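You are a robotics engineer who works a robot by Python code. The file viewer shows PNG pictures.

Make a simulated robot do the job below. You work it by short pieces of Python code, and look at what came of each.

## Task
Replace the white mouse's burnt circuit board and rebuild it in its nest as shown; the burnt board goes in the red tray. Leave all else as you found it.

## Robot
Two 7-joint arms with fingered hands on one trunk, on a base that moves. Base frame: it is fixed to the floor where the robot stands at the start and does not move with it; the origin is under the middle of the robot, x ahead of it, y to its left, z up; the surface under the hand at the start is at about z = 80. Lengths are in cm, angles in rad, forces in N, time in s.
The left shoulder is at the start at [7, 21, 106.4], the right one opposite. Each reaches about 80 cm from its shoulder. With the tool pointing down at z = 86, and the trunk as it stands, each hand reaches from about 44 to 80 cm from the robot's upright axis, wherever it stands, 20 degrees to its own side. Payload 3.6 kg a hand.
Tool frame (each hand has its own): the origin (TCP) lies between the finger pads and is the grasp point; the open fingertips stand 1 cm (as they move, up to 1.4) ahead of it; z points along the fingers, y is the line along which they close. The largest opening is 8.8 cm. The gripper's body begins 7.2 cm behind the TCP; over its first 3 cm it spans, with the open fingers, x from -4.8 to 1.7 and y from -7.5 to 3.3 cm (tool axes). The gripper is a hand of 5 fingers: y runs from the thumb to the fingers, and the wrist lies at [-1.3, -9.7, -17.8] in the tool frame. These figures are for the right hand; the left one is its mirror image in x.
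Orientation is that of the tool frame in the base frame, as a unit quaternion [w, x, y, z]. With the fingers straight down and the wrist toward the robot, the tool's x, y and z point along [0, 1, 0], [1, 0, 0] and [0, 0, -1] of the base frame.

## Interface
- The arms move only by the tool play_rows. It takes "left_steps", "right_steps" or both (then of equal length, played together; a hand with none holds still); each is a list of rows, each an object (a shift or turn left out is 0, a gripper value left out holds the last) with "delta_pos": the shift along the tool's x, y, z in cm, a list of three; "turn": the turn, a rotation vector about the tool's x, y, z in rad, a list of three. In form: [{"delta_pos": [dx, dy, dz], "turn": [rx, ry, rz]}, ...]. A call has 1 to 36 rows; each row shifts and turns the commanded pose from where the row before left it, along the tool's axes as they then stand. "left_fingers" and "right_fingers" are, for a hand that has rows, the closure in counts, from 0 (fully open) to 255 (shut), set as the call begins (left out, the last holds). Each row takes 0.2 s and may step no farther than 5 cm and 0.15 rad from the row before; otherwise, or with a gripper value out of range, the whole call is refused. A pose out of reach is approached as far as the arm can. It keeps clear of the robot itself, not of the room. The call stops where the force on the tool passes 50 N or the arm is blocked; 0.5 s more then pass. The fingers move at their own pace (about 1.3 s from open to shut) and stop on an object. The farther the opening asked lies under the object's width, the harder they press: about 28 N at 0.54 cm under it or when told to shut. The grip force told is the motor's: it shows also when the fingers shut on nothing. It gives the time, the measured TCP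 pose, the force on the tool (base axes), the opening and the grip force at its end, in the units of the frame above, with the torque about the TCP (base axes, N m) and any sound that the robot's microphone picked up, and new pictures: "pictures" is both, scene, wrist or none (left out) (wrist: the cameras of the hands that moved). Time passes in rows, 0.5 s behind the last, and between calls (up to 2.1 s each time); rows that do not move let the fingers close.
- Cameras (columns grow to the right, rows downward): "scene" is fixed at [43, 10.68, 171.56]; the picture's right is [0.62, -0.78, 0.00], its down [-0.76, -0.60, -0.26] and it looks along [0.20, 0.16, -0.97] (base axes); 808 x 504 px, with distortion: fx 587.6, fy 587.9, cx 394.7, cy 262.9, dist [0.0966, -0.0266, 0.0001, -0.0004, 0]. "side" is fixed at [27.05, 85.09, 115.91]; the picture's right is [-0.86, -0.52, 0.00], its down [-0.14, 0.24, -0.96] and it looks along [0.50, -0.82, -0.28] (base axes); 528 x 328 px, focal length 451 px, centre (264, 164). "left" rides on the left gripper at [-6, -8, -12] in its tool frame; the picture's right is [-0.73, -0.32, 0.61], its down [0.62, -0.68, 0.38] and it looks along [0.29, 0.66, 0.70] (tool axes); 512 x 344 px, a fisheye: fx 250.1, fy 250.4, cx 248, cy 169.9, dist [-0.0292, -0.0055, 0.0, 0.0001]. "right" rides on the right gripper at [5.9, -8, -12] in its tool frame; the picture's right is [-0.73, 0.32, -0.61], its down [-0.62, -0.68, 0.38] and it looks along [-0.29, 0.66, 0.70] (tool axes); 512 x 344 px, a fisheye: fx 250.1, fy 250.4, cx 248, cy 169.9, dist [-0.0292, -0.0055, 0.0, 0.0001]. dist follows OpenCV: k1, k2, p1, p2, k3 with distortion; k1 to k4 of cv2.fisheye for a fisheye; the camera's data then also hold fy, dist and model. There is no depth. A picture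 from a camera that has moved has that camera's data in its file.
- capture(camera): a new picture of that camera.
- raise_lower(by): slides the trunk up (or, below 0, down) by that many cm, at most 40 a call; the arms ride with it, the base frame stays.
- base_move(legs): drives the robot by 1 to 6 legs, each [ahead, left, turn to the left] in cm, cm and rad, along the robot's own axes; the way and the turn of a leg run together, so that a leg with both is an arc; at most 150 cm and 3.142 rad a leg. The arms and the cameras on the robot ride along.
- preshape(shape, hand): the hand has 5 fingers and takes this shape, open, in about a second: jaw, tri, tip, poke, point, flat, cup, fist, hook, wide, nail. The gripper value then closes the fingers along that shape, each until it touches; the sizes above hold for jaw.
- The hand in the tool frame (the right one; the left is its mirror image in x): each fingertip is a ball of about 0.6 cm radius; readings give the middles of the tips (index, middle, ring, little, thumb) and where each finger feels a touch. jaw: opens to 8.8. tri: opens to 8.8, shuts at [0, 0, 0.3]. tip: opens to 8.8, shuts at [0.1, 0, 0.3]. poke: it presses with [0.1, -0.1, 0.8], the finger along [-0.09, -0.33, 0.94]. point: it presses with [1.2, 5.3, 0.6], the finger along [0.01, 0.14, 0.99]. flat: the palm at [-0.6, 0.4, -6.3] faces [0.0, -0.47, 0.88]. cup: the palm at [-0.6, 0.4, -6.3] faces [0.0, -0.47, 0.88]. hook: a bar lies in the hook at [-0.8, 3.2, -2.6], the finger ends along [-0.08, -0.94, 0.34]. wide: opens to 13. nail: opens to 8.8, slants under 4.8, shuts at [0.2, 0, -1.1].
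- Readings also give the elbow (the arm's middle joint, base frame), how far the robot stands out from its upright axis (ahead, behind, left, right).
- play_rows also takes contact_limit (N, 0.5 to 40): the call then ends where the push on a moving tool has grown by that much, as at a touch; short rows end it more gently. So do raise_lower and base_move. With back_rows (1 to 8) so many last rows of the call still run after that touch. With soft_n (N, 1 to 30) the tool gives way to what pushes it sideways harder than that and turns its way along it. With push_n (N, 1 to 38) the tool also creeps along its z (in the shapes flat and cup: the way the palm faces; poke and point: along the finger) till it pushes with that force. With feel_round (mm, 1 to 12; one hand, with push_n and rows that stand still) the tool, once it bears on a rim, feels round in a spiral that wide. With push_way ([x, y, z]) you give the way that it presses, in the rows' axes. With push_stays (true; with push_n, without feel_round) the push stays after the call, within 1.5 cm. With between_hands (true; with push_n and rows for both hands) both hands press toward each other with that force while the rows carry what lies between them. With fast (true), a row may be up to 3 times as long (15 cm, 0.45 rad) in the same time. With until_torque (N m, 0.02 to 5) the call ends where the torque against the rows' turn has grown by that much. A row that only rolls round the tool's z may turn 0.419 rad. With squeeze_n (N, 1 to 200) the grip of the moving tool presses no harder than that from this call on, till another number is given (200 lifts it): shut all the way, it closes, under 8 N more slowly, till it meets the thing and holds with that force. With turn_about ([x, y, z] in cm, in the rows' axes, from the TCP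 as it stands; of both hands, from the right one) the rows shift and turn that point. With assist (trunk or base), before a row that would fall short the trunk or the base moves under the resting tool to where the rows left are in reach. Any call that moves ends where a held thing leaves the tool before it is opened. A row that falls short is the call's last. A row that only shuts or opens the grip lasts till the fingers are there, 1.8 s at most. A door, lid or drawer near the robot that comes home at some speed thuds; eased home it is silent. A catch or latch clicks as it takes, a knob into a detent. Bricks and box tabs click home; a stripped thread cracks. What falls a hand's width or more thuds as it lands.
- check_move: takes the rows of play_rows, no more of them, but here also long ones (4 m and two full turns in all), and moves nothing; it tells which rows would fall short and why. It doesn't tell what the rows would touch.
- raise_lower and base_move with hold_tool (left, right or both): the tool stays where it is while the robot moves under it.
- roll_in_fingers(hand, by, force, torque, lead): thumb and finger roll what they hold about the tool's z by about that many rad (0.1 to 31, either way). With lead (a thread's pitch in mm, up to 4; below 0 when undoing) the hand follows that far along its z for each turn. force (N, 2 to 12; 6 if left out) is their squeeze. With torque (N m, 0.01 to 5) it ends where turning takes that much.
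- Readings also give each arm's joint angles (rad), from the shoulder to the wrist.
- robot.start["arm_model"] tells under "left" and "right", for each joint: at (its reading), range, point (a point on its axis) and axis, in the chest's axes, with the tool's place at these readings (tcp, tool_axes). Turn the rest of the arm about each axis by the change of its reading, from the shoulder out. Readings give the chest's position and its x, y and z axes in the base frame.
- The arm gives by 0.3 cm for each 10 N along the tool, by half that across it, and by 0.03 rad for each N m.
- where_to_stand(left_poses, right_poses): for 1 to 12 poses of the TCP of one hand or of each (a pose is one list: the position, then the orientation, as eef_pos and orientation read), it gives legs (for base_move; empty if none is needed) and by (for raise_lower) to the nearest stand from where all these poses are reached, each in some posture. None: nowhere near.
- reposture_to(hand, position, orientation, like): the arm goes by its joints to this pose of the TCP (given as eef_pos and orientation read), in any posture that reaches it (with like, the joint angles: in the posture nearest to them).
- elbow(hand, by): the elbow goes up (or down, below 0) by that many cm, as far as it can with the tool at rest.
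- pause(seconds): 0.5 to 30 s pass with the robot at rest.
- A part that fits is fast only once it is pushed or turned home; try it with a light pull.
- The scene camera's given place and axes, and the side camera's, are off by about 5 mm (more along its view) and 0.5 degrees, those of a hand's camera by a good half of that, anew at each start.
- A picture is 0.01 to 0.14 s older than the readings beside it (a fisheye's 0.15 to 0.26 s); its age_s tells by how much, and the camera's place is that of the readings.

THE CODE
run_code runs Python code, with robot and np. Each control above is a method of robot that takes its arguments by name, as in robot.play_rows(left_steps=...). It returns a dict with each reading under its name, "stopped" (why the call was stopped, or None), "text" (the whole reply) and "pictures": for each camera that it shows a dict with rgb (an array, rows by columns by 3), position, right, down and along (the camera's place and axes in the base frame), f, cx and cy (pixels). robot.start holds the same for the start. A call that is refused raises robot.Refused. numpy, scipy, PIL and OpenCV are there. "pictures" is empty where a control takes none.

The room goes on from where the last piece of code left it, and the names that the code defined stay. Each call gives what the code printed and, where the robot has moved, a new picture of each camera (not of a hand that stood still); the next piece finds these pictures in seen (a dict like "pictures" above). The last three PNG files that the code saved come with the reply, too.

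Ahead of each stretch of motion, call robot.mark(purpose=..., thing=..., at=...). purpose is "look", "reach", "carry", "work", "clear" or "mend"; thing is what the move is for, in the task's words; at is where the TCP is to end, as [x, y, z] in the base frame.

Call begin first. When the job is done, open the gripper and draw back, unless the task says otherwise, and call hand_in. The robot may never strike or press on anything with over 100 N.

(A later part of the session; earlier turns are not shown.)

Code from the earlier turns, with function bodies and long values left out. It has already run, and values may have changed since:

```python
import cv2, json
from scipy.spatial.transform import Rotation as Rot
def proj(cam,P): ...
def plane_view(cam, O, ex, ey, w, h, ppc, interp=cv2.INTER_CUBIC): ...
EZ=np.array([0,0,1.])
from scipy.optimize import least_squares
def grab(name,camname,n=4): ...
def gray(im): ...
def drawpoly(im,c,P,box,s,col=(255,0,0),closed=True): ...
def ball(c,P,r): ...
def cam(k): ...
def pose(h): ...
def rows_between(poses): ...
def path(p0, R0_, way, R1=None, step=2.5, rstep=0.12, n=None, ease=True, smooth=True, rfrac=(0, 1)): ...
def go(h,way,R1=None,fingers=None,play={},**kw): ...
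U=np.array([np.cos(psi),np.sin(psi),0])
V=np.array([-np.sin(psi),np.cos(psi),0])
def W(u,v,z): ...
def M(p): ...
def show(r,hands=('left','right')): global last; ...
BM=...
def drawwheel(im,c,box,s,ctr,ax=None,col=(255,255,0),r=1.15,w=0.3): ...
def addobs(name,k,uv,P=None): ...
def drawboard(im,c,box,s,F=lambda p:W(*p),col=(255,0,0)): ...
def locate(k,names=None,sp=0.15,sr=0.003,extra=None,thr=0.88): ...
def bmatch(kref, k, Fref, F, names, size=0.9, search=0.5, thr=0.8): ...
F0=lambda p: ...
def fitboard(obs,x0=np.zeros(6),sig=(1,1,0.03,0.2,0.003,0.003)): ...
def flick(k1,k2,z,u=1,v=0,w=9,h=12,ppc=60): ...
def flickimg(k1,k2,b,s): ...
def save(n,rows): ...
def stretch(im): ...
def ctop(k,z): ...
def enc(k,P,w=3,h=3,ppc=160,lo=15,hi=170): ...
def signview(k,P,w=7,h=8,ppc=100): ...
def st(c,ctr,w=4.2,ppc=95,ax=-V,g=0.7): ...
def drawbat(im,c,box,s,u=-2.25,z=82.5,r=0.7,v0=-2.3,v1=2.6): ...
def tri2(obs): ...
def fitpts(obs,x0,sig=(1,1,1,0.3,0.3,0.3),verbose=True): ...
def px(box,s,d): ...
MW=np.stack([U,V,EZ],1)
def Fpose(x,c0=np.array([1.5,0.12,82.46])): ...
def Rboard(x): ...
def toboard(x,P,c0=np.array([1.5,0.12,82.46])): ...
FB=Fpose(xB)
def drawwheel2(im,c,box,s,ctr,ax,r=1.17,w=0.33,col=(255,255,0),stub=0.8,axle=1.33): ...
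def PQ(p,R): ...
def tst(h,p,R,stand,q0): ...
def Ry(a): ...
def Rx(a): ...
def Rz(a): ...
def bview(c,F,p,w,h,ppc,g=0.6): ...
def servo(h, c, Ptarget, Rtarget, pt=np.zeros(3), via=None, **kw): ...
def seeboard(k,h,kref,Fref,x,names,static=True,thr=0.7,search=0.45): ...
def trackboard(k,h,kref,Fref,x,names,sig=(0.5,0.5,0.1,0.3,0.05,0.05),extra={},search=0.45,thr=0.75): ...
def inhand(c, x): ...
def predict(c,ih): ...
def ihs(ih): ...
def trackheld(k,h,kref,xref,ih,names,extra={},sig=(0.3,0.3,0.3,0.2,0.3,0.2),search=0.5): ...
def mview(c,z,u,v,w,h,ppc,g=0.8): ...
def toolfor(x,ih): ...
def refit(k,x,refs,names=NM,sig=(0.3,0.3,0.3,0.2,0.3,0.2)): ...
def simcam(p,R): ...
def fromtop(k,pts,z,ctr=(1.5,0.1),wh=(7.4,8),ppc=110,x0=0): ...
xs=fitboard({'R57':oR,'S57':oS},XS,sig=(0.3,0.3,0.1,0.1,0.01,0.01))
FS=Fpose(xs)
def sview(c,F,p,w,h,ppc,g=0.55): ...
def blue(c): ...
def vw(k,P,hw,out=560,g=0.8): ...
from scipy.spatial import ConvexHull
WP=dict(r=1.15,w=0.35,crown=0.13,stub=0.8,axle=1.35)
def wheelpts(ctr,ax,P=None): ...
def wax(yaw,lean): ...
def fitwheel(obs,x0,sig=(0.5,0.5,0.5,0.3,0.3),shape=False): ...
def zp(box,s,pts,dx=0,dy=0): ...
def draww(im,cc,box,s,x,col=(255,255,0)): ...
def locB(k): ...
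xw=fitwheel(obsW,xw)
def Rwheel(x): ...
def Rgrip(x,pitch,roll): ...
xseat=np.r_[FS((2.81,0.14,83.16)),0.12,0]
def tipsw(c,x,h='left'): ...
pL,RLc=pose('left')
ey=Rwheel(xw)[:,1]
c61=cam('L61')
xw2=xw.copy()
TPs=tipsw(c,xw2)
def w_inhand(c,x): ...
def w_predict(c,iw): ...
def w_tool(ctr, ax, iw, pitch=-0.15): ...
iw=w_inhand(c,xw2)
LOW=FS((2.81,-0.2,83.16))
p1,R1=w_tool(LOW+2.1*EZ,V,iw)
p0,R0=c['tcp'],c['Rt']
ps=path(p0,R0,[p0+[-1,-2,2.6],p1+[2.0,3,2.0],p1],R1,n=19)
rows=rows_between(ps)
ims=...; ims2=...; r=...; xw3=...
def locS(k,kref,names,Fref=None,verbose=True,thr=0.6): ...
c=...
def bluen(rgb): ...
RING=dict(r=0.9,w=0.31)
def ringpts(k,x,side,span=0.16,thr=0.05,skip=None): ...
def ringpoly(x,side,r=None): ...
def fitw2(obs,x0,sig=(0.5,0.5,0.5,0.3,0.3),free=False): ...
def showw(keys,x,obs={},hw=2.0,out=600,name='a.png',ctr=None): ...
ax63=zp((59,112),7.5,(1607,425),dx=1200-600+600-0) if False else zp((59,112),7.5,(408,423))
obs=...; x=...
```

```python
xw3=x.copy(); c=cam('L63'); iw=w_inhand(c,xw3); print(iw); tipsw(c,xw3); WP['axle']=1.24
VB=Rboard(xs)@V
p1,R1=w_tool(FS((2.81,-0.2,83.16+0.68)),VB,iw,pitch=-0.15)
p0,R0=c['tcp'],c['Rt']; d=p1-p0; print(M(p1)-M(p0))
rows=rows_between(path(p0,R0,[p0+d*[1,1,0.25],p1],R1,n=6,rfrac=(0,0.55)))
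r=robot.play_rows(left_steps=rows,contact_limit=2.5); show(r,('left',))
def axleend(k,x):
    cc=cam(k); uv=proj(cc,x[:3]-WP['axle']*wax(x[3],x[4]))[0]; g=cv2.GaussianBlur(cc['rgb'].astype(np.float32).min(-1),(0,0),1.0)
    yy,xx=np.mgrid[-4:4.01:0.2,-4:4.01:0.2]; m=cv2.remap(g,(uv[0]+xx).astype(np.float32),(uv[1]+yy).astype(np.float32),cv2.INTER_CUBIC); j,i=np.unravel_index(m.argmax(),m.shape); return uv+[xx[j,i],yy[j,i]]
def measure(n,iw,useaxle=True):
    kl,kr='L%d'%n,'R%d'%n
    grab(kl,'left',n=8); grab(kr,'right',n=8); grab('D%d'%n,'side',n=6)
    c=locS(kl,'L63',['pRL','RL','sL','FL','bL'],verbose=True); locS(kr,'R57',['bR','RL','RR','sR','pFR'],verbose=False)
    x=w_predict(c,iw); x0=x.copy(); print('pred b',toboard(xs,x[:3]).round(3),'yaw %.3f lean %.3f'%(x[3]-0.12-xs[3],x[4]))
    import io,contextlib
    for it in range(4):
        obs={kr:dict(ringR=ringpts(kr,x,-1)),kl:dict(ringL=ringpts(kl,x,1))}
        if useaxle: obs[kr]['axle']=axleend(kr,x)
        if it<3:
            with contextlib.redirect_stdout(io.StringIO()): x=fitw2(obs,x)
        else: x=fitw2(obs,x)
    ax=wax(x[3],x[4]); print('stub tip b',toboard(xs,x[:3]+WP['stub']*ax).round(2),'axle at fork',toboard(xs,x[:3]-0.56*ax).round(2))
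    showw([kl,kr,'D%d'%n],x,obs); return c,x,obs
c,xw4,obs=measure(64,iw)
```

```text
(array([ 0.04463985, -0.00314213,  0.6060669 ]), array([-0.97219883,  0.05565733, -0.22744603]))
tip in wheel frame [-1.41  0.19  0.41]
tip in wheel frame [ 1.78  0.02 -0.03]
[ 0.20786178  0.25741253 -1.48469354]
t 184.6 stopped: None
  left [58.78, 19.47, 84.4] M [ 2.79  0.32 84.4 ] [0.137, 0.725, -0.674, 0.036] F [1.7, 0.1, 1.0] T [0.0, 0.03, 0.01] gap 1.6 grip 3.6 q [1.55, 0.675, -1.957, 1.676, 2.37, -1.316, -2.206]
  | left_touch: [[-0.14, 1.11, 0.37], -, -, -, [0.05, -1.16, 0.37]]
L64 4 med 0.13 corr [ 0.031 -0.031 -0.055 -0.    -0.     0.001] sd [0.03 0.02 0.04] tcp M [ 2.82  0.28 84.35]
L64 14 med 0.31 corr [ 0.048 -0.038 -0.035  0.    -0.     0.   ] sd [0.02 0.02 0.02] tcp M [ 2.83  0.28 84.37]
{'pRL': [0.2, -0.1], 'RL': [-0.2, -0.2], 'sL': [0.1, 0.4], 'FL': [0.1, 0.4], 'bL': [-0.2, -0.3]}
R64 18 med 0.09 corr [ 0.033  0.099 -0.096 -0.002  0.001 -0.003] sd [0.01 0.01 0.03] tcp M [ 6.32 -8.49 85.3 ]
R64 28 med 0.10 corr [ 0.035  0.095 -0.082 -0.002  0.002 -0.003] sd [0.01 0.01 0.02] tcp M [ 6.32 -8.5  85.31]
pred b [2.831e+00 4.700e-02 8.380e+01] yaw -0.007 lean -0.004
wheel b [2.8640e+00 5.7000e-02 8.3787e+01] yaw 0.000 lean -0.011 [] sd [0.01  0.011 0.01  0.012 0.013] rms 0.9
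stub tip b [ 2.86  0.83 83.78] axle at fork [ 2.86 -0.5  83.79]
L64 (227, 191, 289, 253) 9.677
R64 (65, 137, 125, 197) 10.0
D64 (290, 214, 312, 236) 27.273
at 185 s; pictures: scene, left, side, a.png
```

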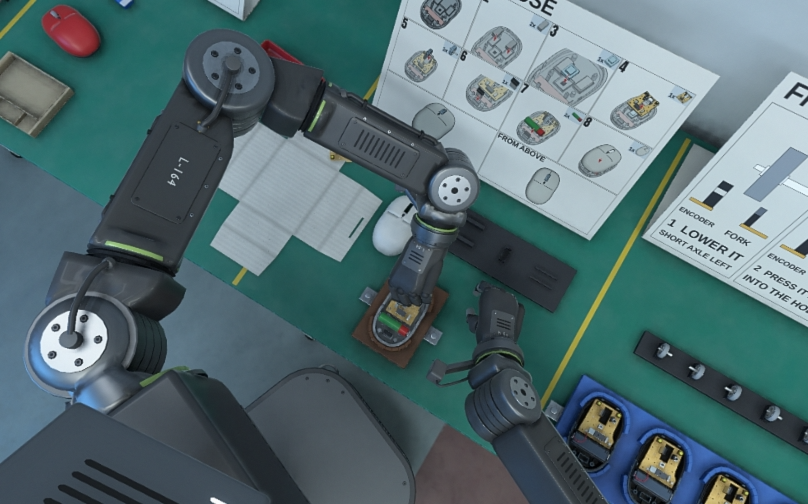

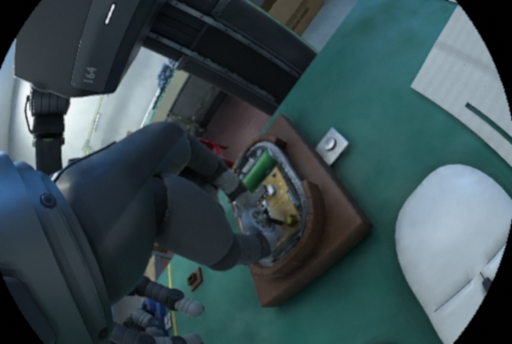

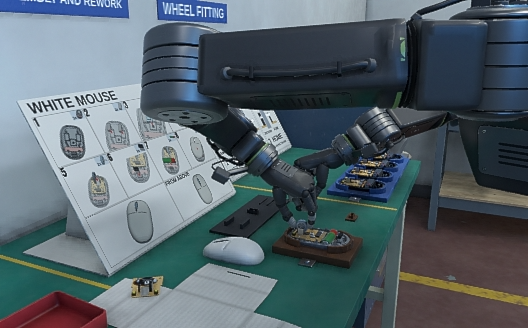

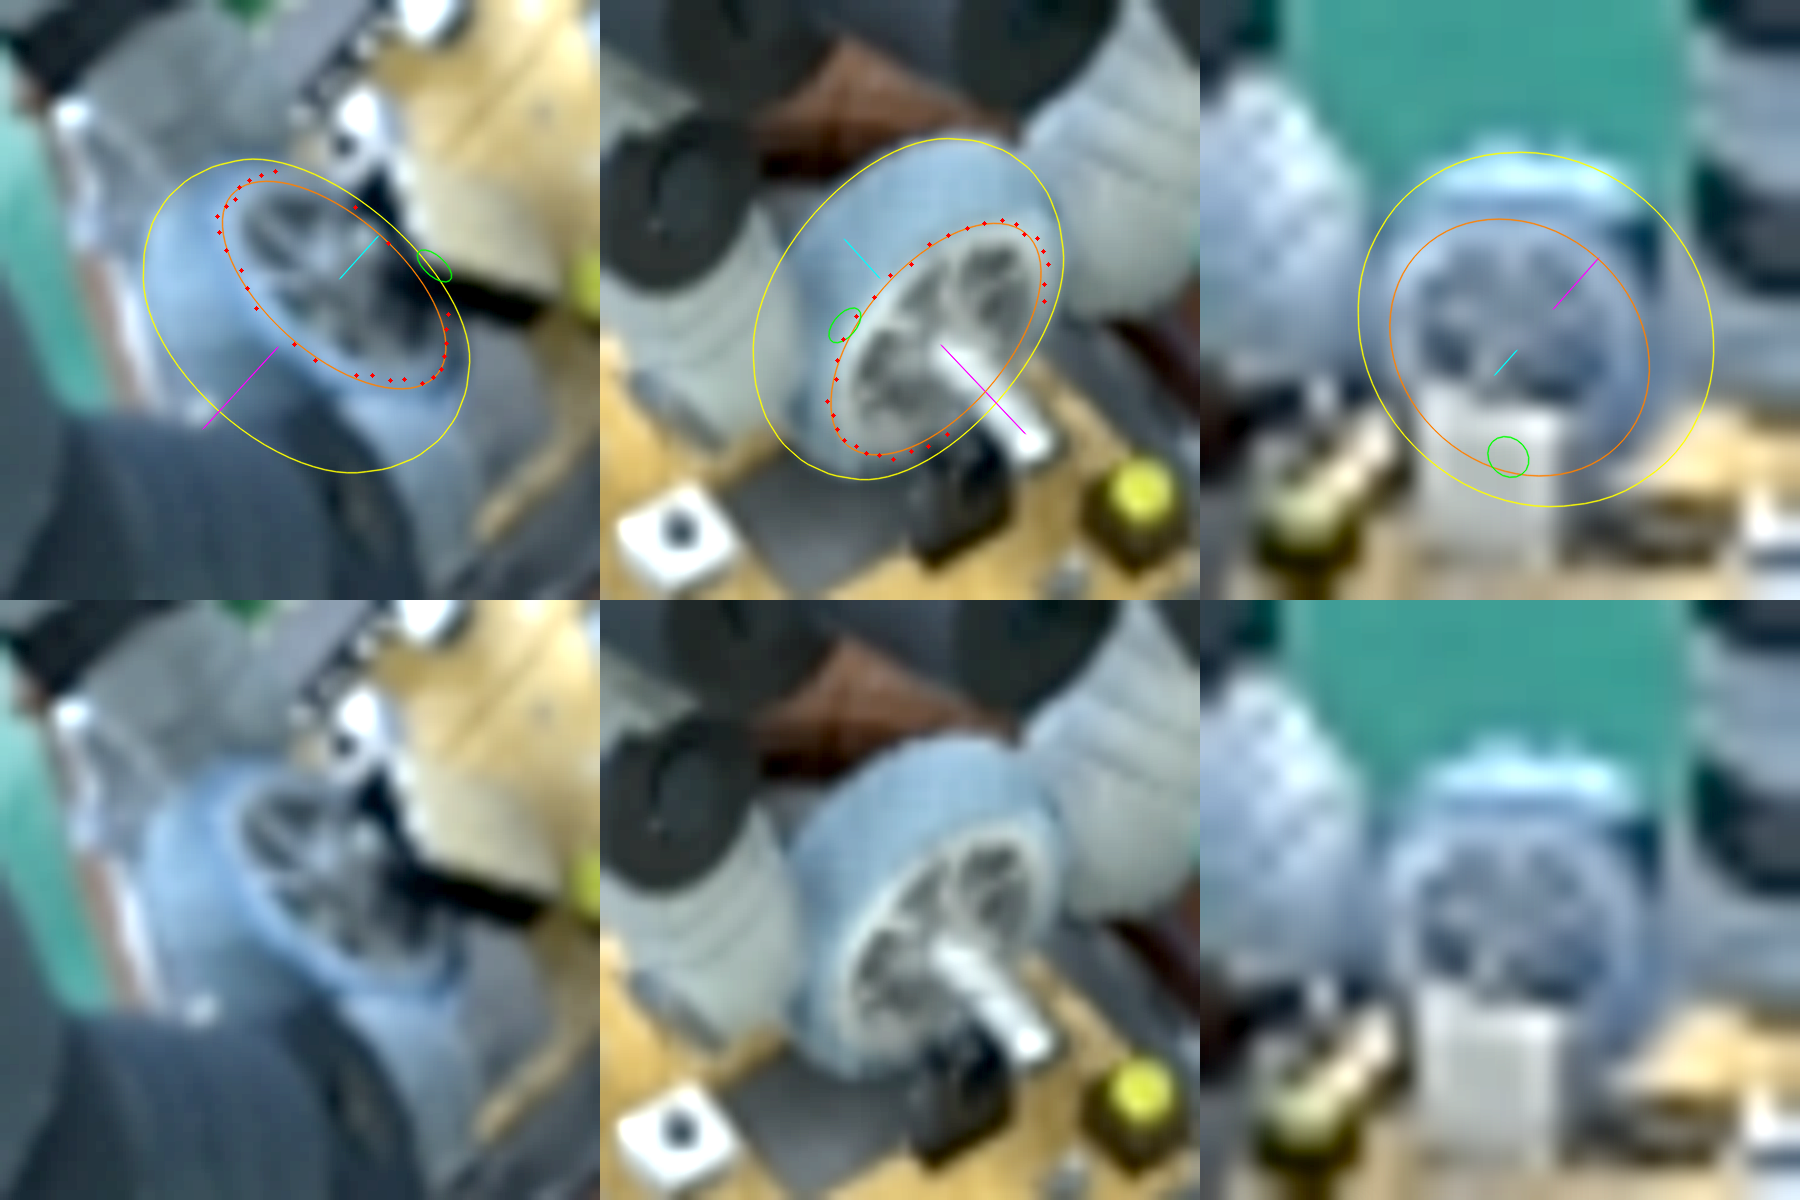

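```python
iw=w_inhand(c,xw4); pL,RLc=pose('left')
rows=rows_between(path(pL,RLc,[pL-0.33*V-0.06*U],n=3,ease=False))
r=robot.play_rows(left_steps=rows,contact_limit=2.5); show(r,('left',))
c,xw5,obs=measure(65,iw)
```

```text
t 185.6 stopped: None
  left [58.86, 19.02, 84.3] M [ 2.81 -0.14 84.3 ] [0.137, 0.725, -0.674, 0.036] F [-0.6, 0.0, 0.2] T [-0.02, 0.02, -0.01] gap 1.6 grip 3.0 q [1.543, 0.661, -1.951, 1.665, 2.37, -1.314, -2.203]
  | left_touch: [[-0.08, 1.14, 0.39], -, -, -, [-0.06, -1.22, 0.41]]
L65 4 med 0.14 corr [ 0.021 -0.014 -0.115  0.    -0.001  0.002] sd [0.03 0.02 0.04] tcp M [ 2.83 -0.15 84.19]
L65 14 med 0.42 corr [-0.044  0.026 -0.122 -0.005 -0.001  0.002] sd [0.02 0.02 0.02] tcp M [ 2.77 -0.11 84.18]
{'pRL': [-0.2, 0.2], 'RL': [-0.7, -0.0], 'sL': [0.1, 0.1], 'FL': [0.2, -0.3], 'bL': [0.1, -0.6]}
R65 16 med 0.10 corr [ 0.035  0.088 -0.124 -0.001  0.001 -0.003] sd [0.01 0.01 0.03] tcp M [ 6.32 -8.49 85.26]
R65 26 med 0.32 corr [-0.017  0.106 -0.099 -0.002  0.001 -0.004] sd [0.01 0.01 0.02] tcp M [ 6.27 -8.47 85.29]
pred b [ 2.806 -0.328 83.599] yaw 0.002 lean -0.016
wheel b [ 2.815 -0.3   83.611] yaw 0.021 lean 0.034 [] sd [0.011 0.013 0.01  0.011 0.014] rms 2.83
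stub tip b [ 2.8   0.47 83.64] axle at fork [ 2.83 -0.86 83.59]
L65 (227, 191, 289, 253) 9.677
R65 (68, 143, 128, 203) 10.0
D65 (291, 214, 313, 236) 27.273
at 186 s; pictures: scene, left, side, a.png
```

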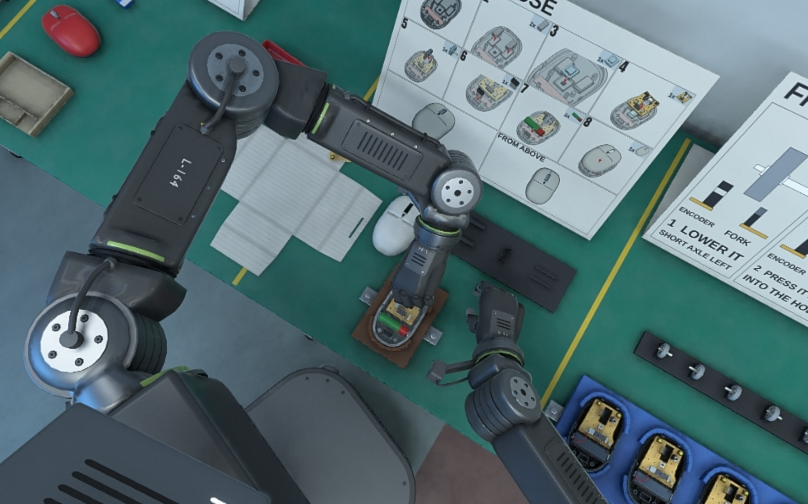

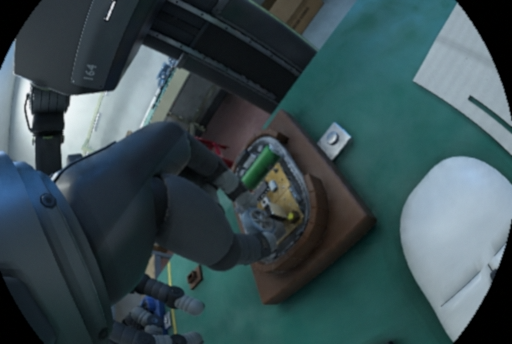

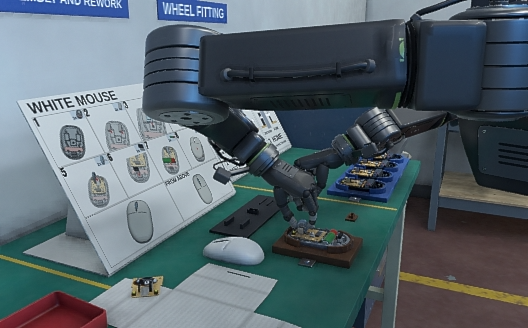

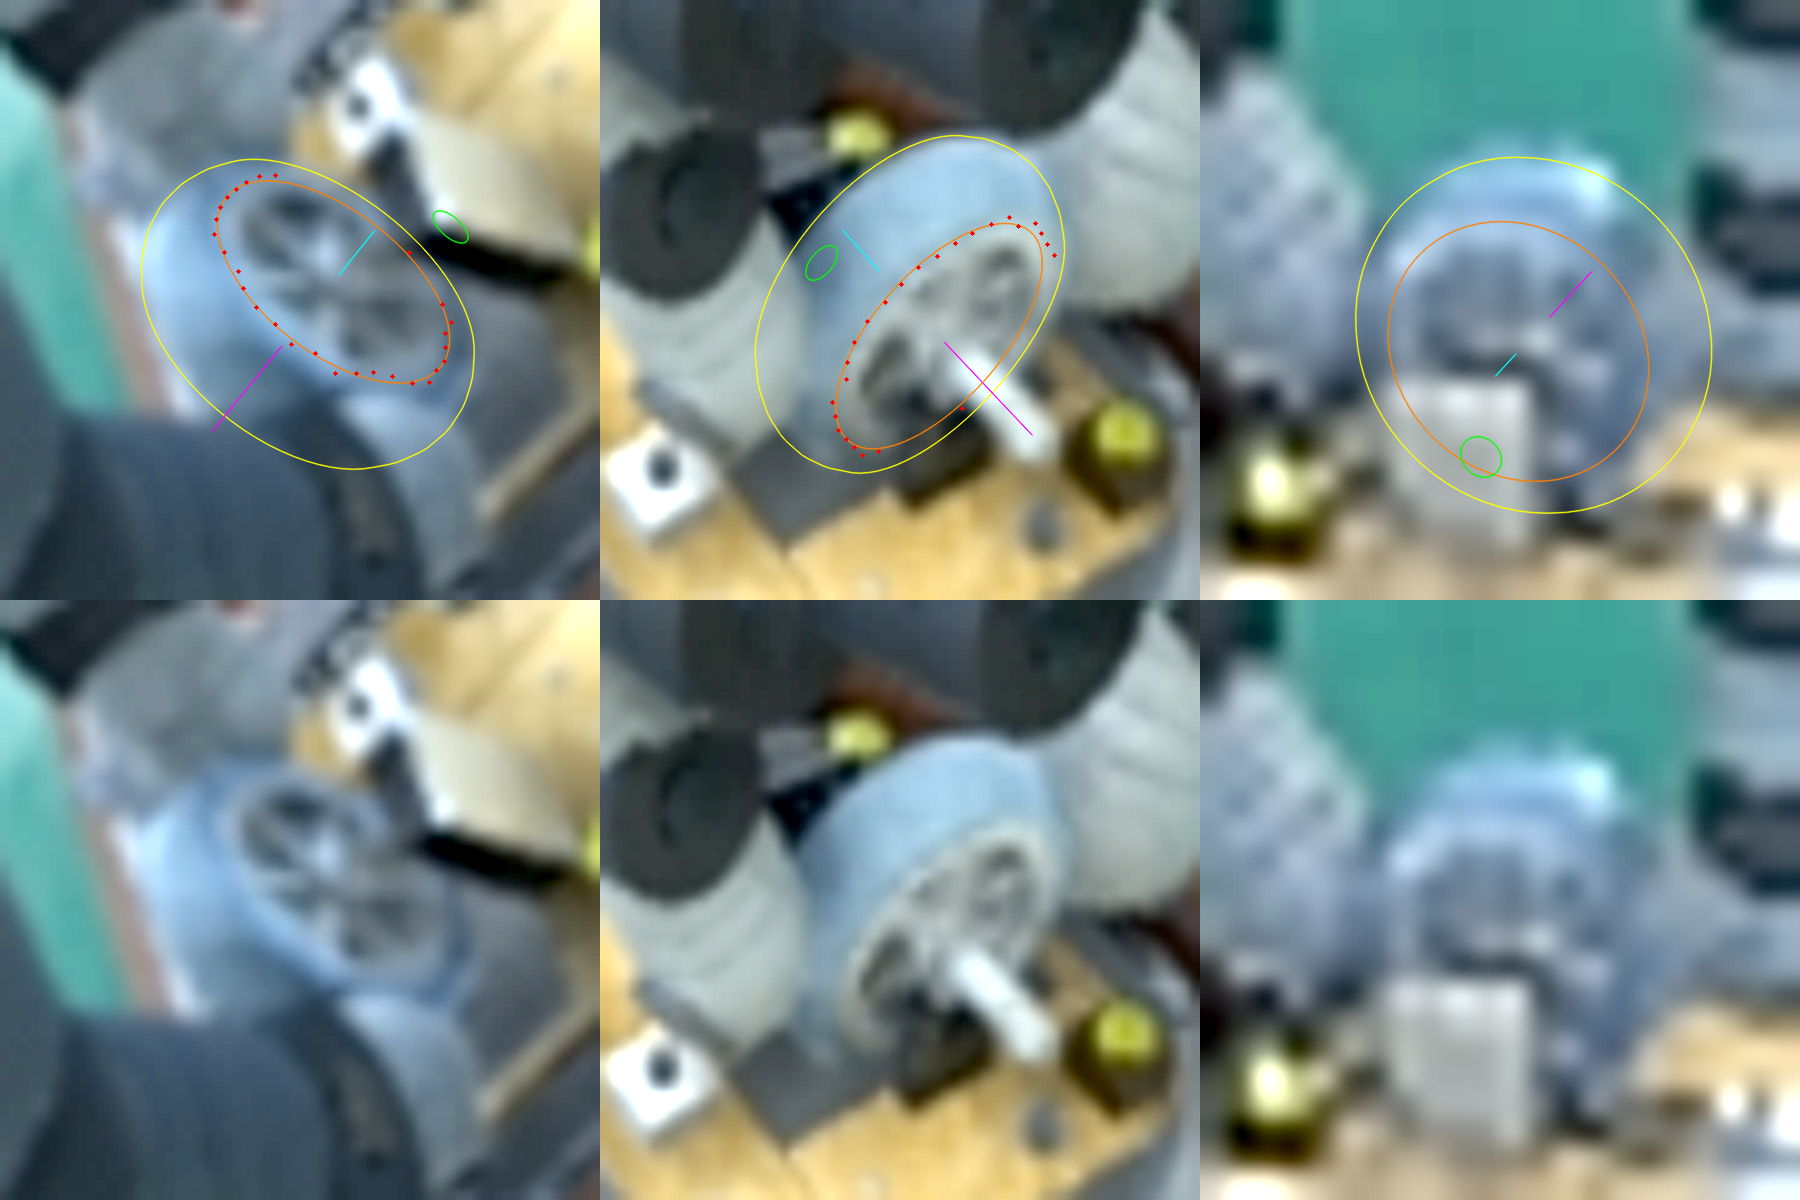

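```python
pL,RLc=pose('left')
rows=rows_between(path(pL,RLc,[pL+0.08*V-0.52*EZ],n=6,ease=False))
r=robot.play_rows(left_steps=rows,contact_limit=3); show(r,('left',)); print(r['left_fingertips'])
def axleend(k,x):
    # centre of the bright end cap: brightest blob near the prediction, looking only at the outer part
    cc=cam(k); ax=wax(x[3],x[4]); uv=proj(cc,x[:3]-WP['axle']*ax)[0]; d=uv-proj(cc,x[:3])[0]; d/=np.linalg.norm(d); nrm=np.array([-d[1],d[0]])
    g=cc['rgb'].astype(np.float32).min(-1); a,b_=np.meshgrid(np.arange(-5,5.01,0.1),np.arange(-4,4.01,0.1),indexing='ij'); P=uv+a[...,None]*d+b_[...,None]*nrm
    m=cv2.remap(g,P[...,0].astype(np.float32),P[...,1].astype(np.float32),cv2.INTER_CUBIC)
    prof=m[15:45].mean(0); w_=np.clip(prof-(prof.max()+prof.min())/2,0,None); off=(w_*b_[0]).sum()/w_.sum(); j=int(round((off+4)/0.1))
    line=m[:,max(0,j-5):j+6].mean(1); half=(line[15:45].mean()+line[-10:].mean())/2; i=np.where(line>half)[0].max()
    return uv+off*nrm+(a[i,0]-1.9)*d
c,xw6,obs=measure(66,iw)
```

```text
t 187.6 stopped: stopped in row 6 (left hand): the force on the tool changed by as much as was asked; the commanded pose now lies on the row's line, as far along as the tool got
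  left [58.9, 19.04, 83.91] M [ 2.86 -0.12 83.91] [0.137, 0.725, -0.674, 0.036] F [0.5, 0.3, -0.1] T [0.04, -0.01, -0.02] gap 1.55 grip 2.1 q [1.536, 0.663, -1.95, 1.662, 2.365, -1.314, -2.206]
  | left_touch: [[0.0, 1.07, 0.36], -, -, -, [-0.09, -1.23, 0.44]]
  | stopped in row 6 (left hand): the force on the tool changed by as much as was asked; the commanded pose now lies on the row's line, as far along as the tool got
[[-0.02, 1.46, 0.39], [0.69, -0.35, -4.4], [2.16, -0.5, -5.08], [3.07, -0.63, -5.6], [-0.1, -1.69, 0.3]]
L66 4 med 0.12 corr [ 0.009  0.058 -0.024  0.    -0.001  0.002] sd [0.03 0.02 0.04] tcp M [ 2.870e+00 -7.000e-02  8.389e+01]
L66 14 med 0.72 corr [-0.131  0.062 -0.131  0.002 -0.006 -0.002] sd [0.02 0.02 0.03] tcp M [ 2.730e+00 -5.000e-02  8.378e+01]
{'pRL': [1.1, 0.9], 'RL': [1.2, 0.9], 'sL': [0.5, -0.2], 'FL': [-0.5, -0.1], 'bL': [-1.2, -1.3]}
R66 17 med 0.11 corr [ 0.055  0.1   -0.136 -0.001  0.001 -0.003] sd [0.01 0.01 0.03] tcp M [ 6.33 -8.49 85.26]
R66 28 med 0.45 corr [-0.019  0.116 -0.155 -0.001  0.001 -0.004] sd [0.01 0.01 0.03] tcp M [ 6.26 -8.47 85.24]
pred b [ 2.769 -0.261 83.199] yaw -0.002 lean -0.010
wheel b [ 2.84  -0.194 83.267] yaw 0.045 lean 0.011 [] sd [0.012 0.016 0.011 0.013 0.017] rms 0.98
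stub tip b [ 2.81  0.58 83.28] axle at fork [ 2.86 -0.75 83.26]
L66 (227, 191, 289, 253) 9.677
R66 (67, 145, 127, 205) 10.0
D66 (291, 216, 313, 238) 27.273
at 188 s; pictures: scene, side, a.png
```

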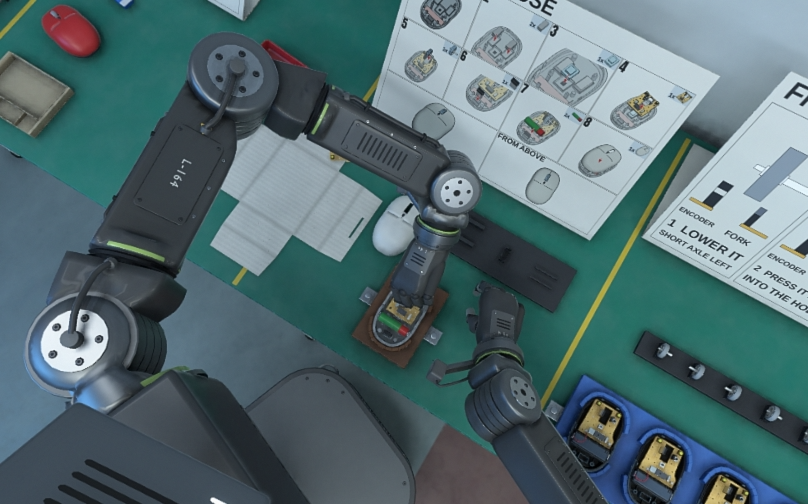

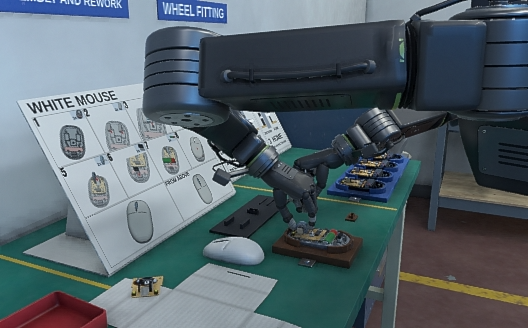

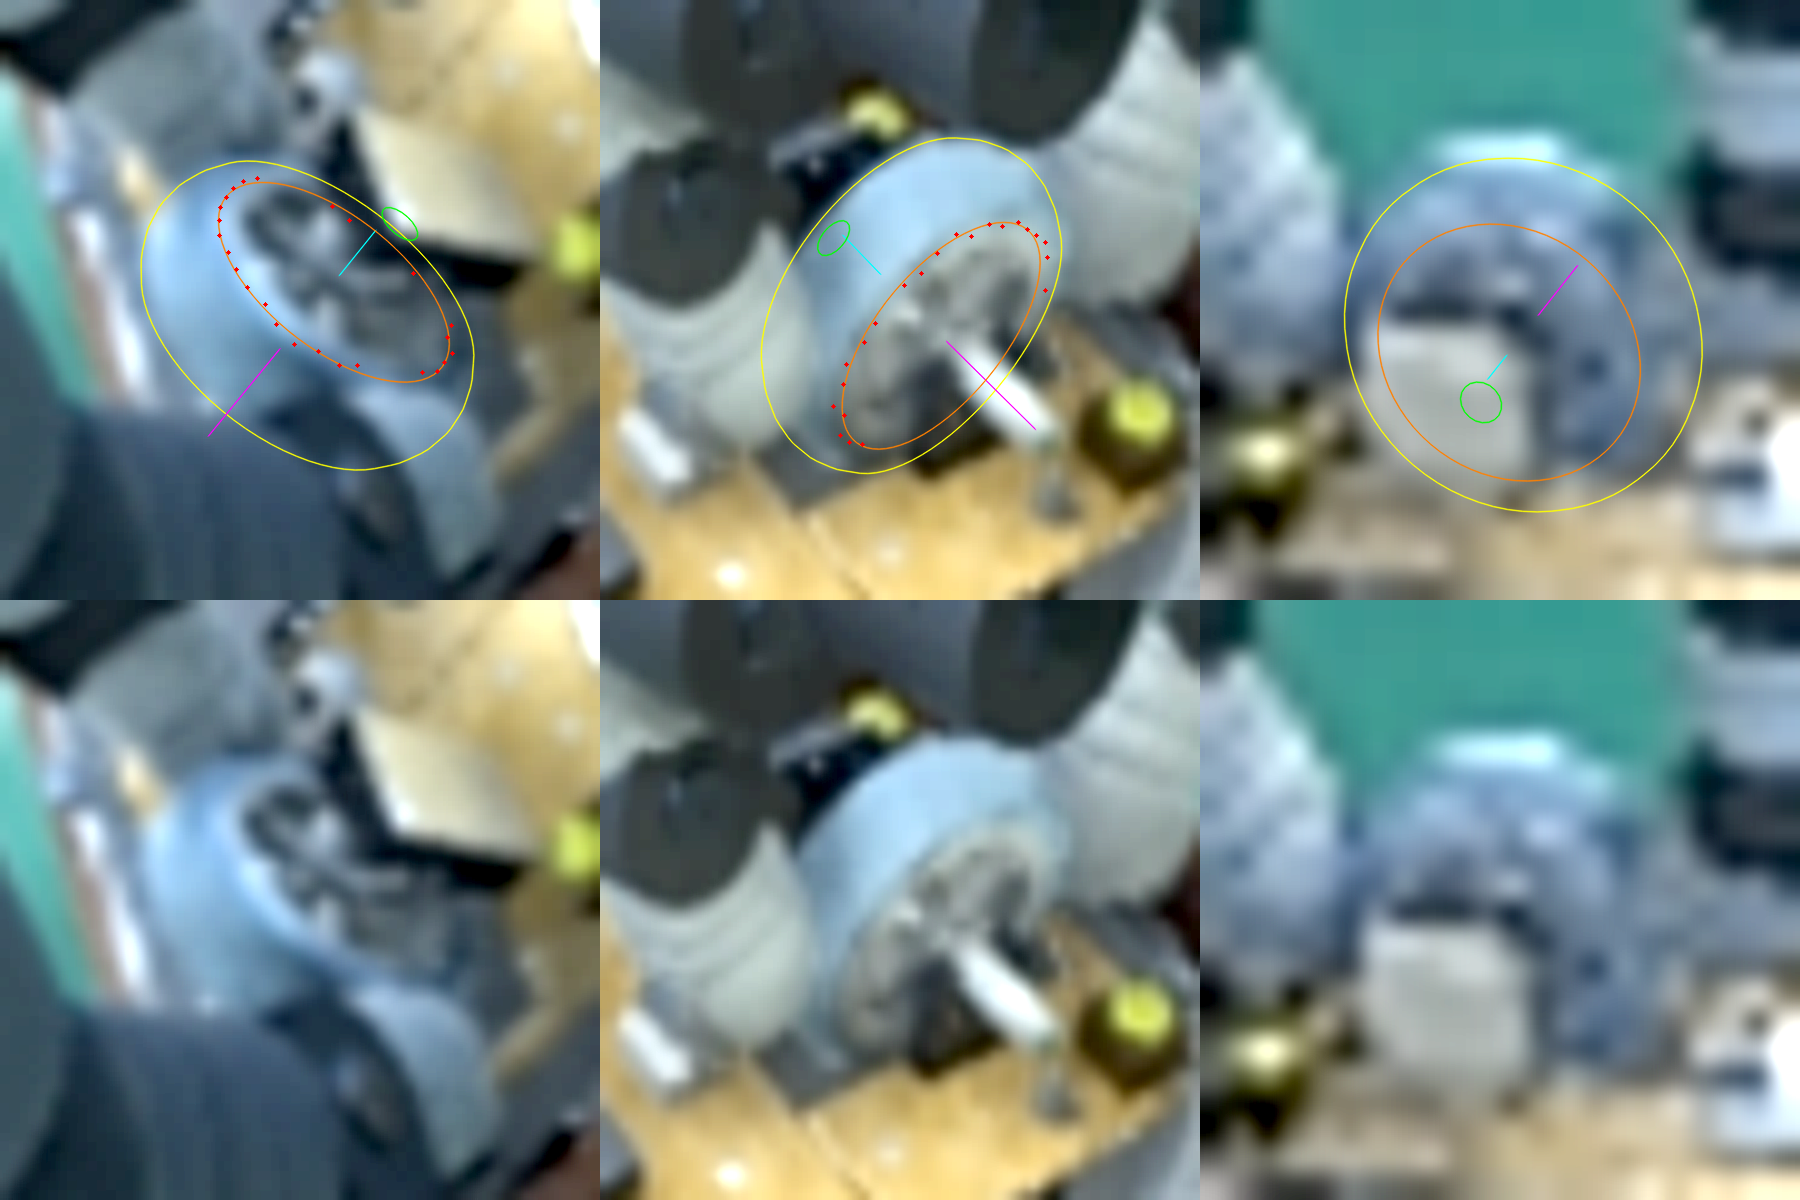

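```python
import io,contextlib
def quiet(f,*a,**k):
    with contextlib.redirect_stdout(io.StringIO()): return f(*a,**k)
# fixed features round the nest for the left camera in this attitude: take them from L63/L64, where the camera was tied to the board
def addstatic():
    out=[]
    for nm,p in dict(pfl=(6.9,4.55,81.15),prl=(-6.9,4.55,81.15),pfr=(6.9,-4.55,81.15),wl=(2.15,3.6,82.5),wl2=(-2.7,3.6,82.5),bolt=(0,6.3,80.4)).items(): out.append((nm,p))
    return out
STAT=addstatic()
def locL(k,kref='L64'):
    quiet(locate,k); cr=cam(kref); ex=[]
    for it in range(2):
        ct=cam(k); ex=[]
        for nm,p in STAT:
            P=W(*p); ppc=40; a=plane_view(cr,P,-V,-U,1.6,1.6,ppc); b_=plane_view(ct,P,-V,-U,2.3,2.3,ppc)
            m=cv2.matchTemplate(gray(b_),gray(a),cv2.TM_CCOEFF_NORMED); j,i=np.unravel_index(m.argmax(),m.shape)
            if m[j,i]>0.85 and 0<i<m.shape[1]-1 and 0<j<m.shape[0]-1: ex.append((P,proj(ct,P-V*(i-(m.shape[1]-1)/2)/ppc-U*(j-(m.shape[0]-1)/2)/ppc)[0]))
        c=quiet(locate,k,extra=ex*2) if it==0 else locate(k,extra=ex*2)
    print('  static',len(ex),[float(np.linalg.norm(proj(c,P)[0]-uv).round(1)) for P,uv in ex]); return c
def measure2(n,iw,xb0,grabit=True,useaxle=True):
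    kl,kr,kd='L%d'%n,'R%d'%n,'D%d'%n
    if grabit: grab(kl,'left',n=8); grab(kr,'right',n=8); grab(kd,'side',n=6)
    c=locL(kl); locate(kr); xb=np.array(xb0,float)
    for it in range(2):
        ob={kl:bmatch('L64',kl,FS,Fpose(xb),['pRL','RL','sL','FL','bL'],thr=0.7,size=0.8,search=0.35),kr:bmatch('R63',kr,FS,Fpose(xb),['bR','RL','RR','sR','pFR','pRL'],thr=0.7,size=0.8,search=0.35)}
        xb=(quiet if it==0 else (lambda f,*a,**k:f(*a,**k)))(fitboard,ob,xb0,sig=(0.3,0.3,0.3,0.1,0.1,0.1))
    x=w_predict(c,iw)
    for it in range(4):
        obs={kr:dict(ringR=ringpts(kr,x,-1)),kl:dict(ringL=ringpts(kl,x,1))}
        if useaxle and it>0: obs[kr]['axle']=axleend(kr,x)
        x=quiet(fitw2,obs,x)
    ax=wax(x[3],x[4]); ab=MW.T@Rboard(xb).T@ax
    print('wheel in board',toboard(xb,x[:3]).round(2),'axis',ab.round(3),'stub tip',toboard(xb,x[:3]+WP['stub']*ax).round(2),'axle at fork',toboard(xb,x[:3]-0.56*ax).round(2))
    for i in (0,4): print('  tip',toboard(xb,c['tcp']+c['Rt']@np.array(last['left_fingertips'][i])).round(2))
    ims=[]
    for k in (kl,kr,kd):
        cc,box,s_,im=vw(k,Fpose(xb)((2.0,0.1,82.9)),3.8,600,0.7); drawboard(im,cc,box,s_,Fpose(xb)); ims.append(im)
    save('b.png',[ims]); quiet(showw,[kl,kr,kd],x,obs); return c,x,xb
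for n in (65,66): c,xw6,xb6=measure2(n,iw,xs,grabit=False)
```

```text
L65 14 med 0.35 corr [ 0.026  0.011 -0.08  -0.005 -0.002  0.004] sd [0.01 0.01 0.01] tcp M [ 2.84 -0.13 84.22]
  static 5 [0.4, 0.4, 0.4, 0.1, 0.4]
R65 16 med 0.10 corr [ 0.035  0.088 -0.124 -0.001  0.001 -0.003] sd [0.01 0.01 0.03] tcp M [ 6.32 -8.49 85.26]
board [-0.055 -0.006 -0.006 -0.011 -0.002  0.002] sd [0.011 0.01  0.012 0.003 0.008 0.005] res 1.06 {'L65': ['pRL', 'RL', 'sL', 'FL', 'bL'], 'R65': ['bR', 'RL', 'RR', 'sR', 'pFR', 'pRL']}
wheel in board [ 2.8  -0.3  83.62] axis [-0.028  0.999  0.037] stub tip [ 2.78  0.47 83.65] axle at fork [ 2.82 -0.86 83.6 ]
  tip [ 1.39 -0.11 84.06]
  tip [ 4.52 -0.17 83.67]
L66 14 med 0.03 corr [ 0.015  0.067  0.009 -0.002 -0.002  0.002] sd [0.01 0.01 0.01] tcp M [ 2.880e+00 -6.000e-02  8.392e+01]
  static 5 [0.0, 0.1, 0.0, 0.0, 0.0]
R66 17 med 0.11 corr [ 0.055  0.1   -0.136 -0.001  0.001 -0.003] sd [0.01 0.01 0.03] tcp M [ 6.33 -8.49 85.26]
board [-0.01   0.     0.097 -0.008  0.009  0.051] sd [0.011 0.01  0.012 0.003 0.008 0.005] res 0.58 {'L66': ['pRL', 'RL', 'sL', 'FL', 'bL'], 'R66': ['bR', 'RL', 'RR', 'sR', 'pFR', 'pRL']}
wheel in board [ 2.77 -0.15 83.3 ] axis [-0.052  0.998  0.046] stub tip [ 2.73  0.62 83.33] axle at fork [ 2.8  -0.71 83.27]
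  tip [ 1.330e+00 -3.000e-02  8.365e+01]
  tip [ 4.47 -0.11 83.42]
at 188 s; pictures: b.png, a.png
```

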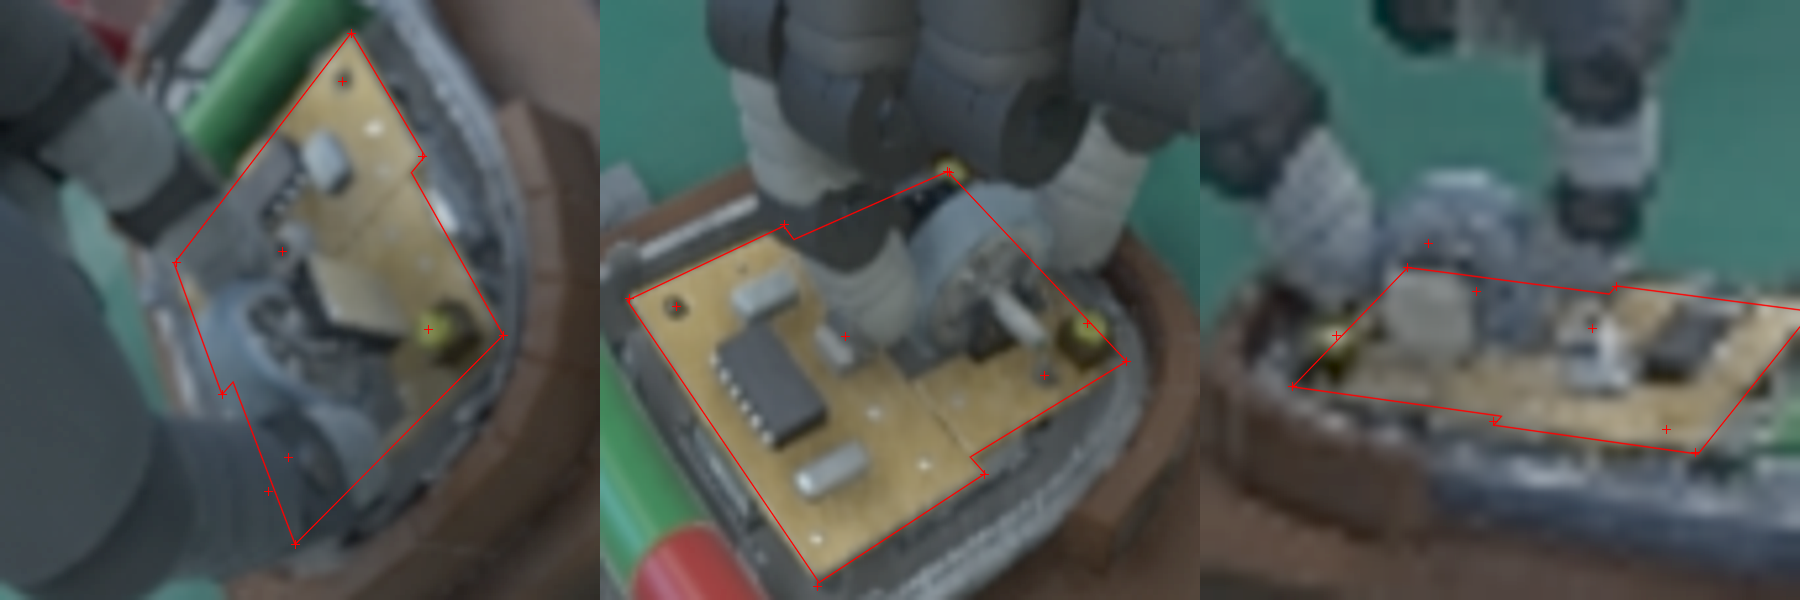

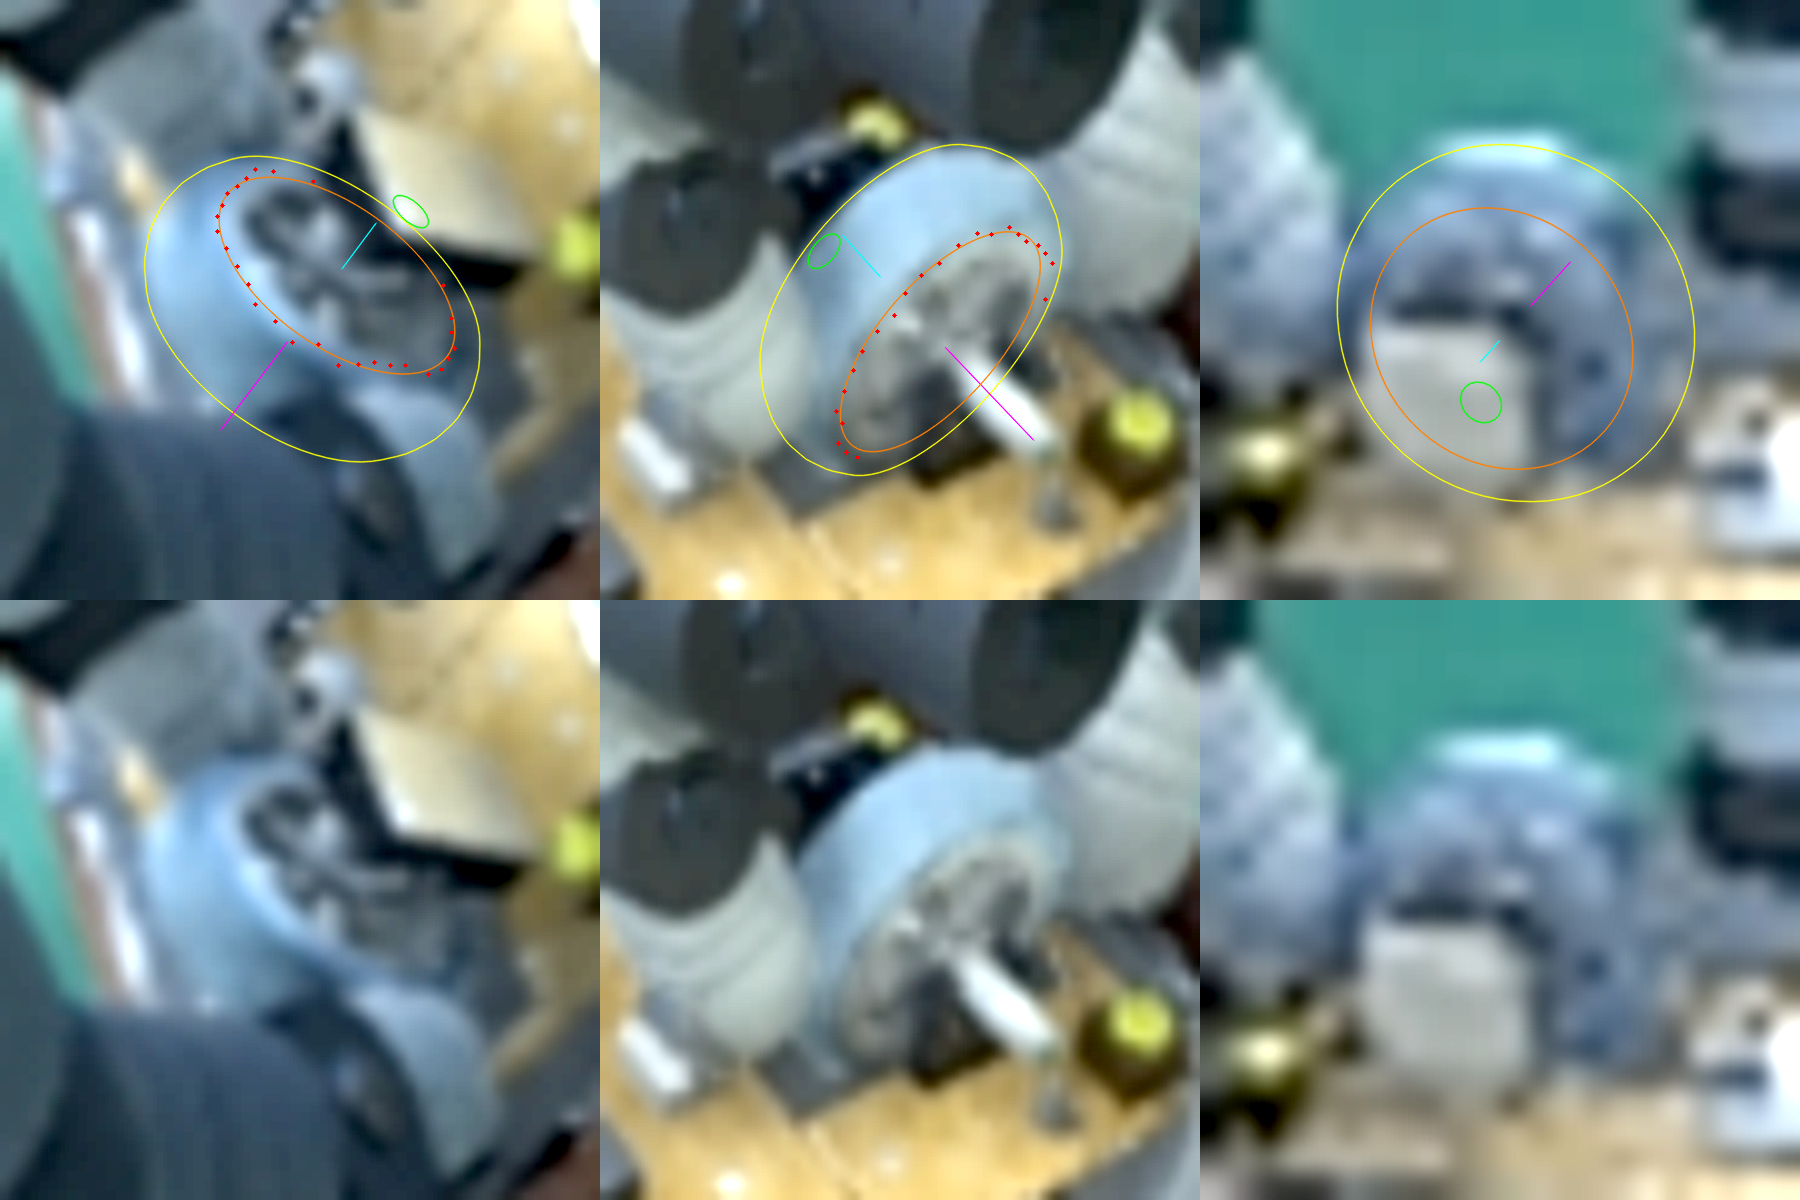

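```python
iw=w_inhand(c,xw6); Fb=Fpose(xb6); piv=Fb((2.8,-0.71,83.27))
dR=Rot.from_rotvec(-0.055*V).as_matrix()@Rz(-0.055)@Rot.from_rotvec(-0.11*U).as_matrix()
p0,R0=c['tcp'],c['Rt']; p1=piv+dR@(p0-piv)-0.02*U-0.03*V; R1=dR@R0
xp=w_predict({'tcp':p1,'Rt':R1},iw); print(M(xp[:3]).round(2),xp[3:].round(3),M(xp[:3]+WP['stub']*wax(xp[3],xp[4])).round(2))
robot.mark(purpose='work',thing='wheel (stub into the encoder)',at=[float(a) for a in p1+0.35*V])
rows=rows_between(path(p0,R0,[p1],R1,n=4))
r=robot.play_rows(left_steps=rows,contact_limit=5); show(r,('left',)); print(r['left_fingertips'])
c,xw7,xb7=measure2(67,iw,xb6)
```

```text
[ 2.82 -0.2  83.27] [ 0.104 -0.051] [ 2.83  0.57 83.23]
t 189.0 stopped: None
  left [58.86, 19.01, 83.91] M [ 2.81 -0.15 83.91] [0.152, 0.697, -0.695, 0.091] F [-0.4, 0.2, 0.3] T [-0.01, 0.0, -0.03] gap 1.78 grip 3.1 q [1.522, 0.712, -1.922, 1.719, 2.316, -1.272, -2.295]
  | left_touch: [[0.06, 1.01, 0.41], -, -, -, [-0.03, -1.2, 0.29]]
[[-0.02, 1.46, 0.39], [0.69, -0.35, -4.4], [2.16, -0.5, -5.08], [3.07, -0.63, -5.6], [0.04, -1.54, 0.18]]
L67 14 med 0.19 corr [ 0.045  0.038 -0.015  0.003  0.001  0.003] sd [0.01 0.01 0.01] tcp M [ 2.86 -0.11 83.89]
  static 5 [0.3, 0.1, 0.7, 0.2, 0.0]
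R67 17 med 0.08 corr [ 0.029  0.091 -0.122 -0.001  0.001 -0.003] sd [0.01 0.01 0.03] tcp M [ 6.32 -8.49 85.26]
board [-0.023 -0.012  0.052 -0.002  0.014  0.021] sd [0.011 0.011 0.013 0.003 0.008 0.005] res 0.74 {'L67': ['pRL', 'RL', 'sL', 'bL'], 'R67': ['bR', 'RL', 'RR', 'sR', 'pFR', 'pRL']}
wheel in board [ 2.79 -0.31 83.35] axis [ 0.03   0.999 -0.039] stub tip [ 2.82  0.46 83.32] axle at fork [ 2.78 -0.87 83.38]
  tip [ 1.37e+00 -1.00e-02  8.36e+01]
  tip [ 4.36 -0.37 83.62]
at 189 s; pictures: scene, left, side, b.png, a.png
```

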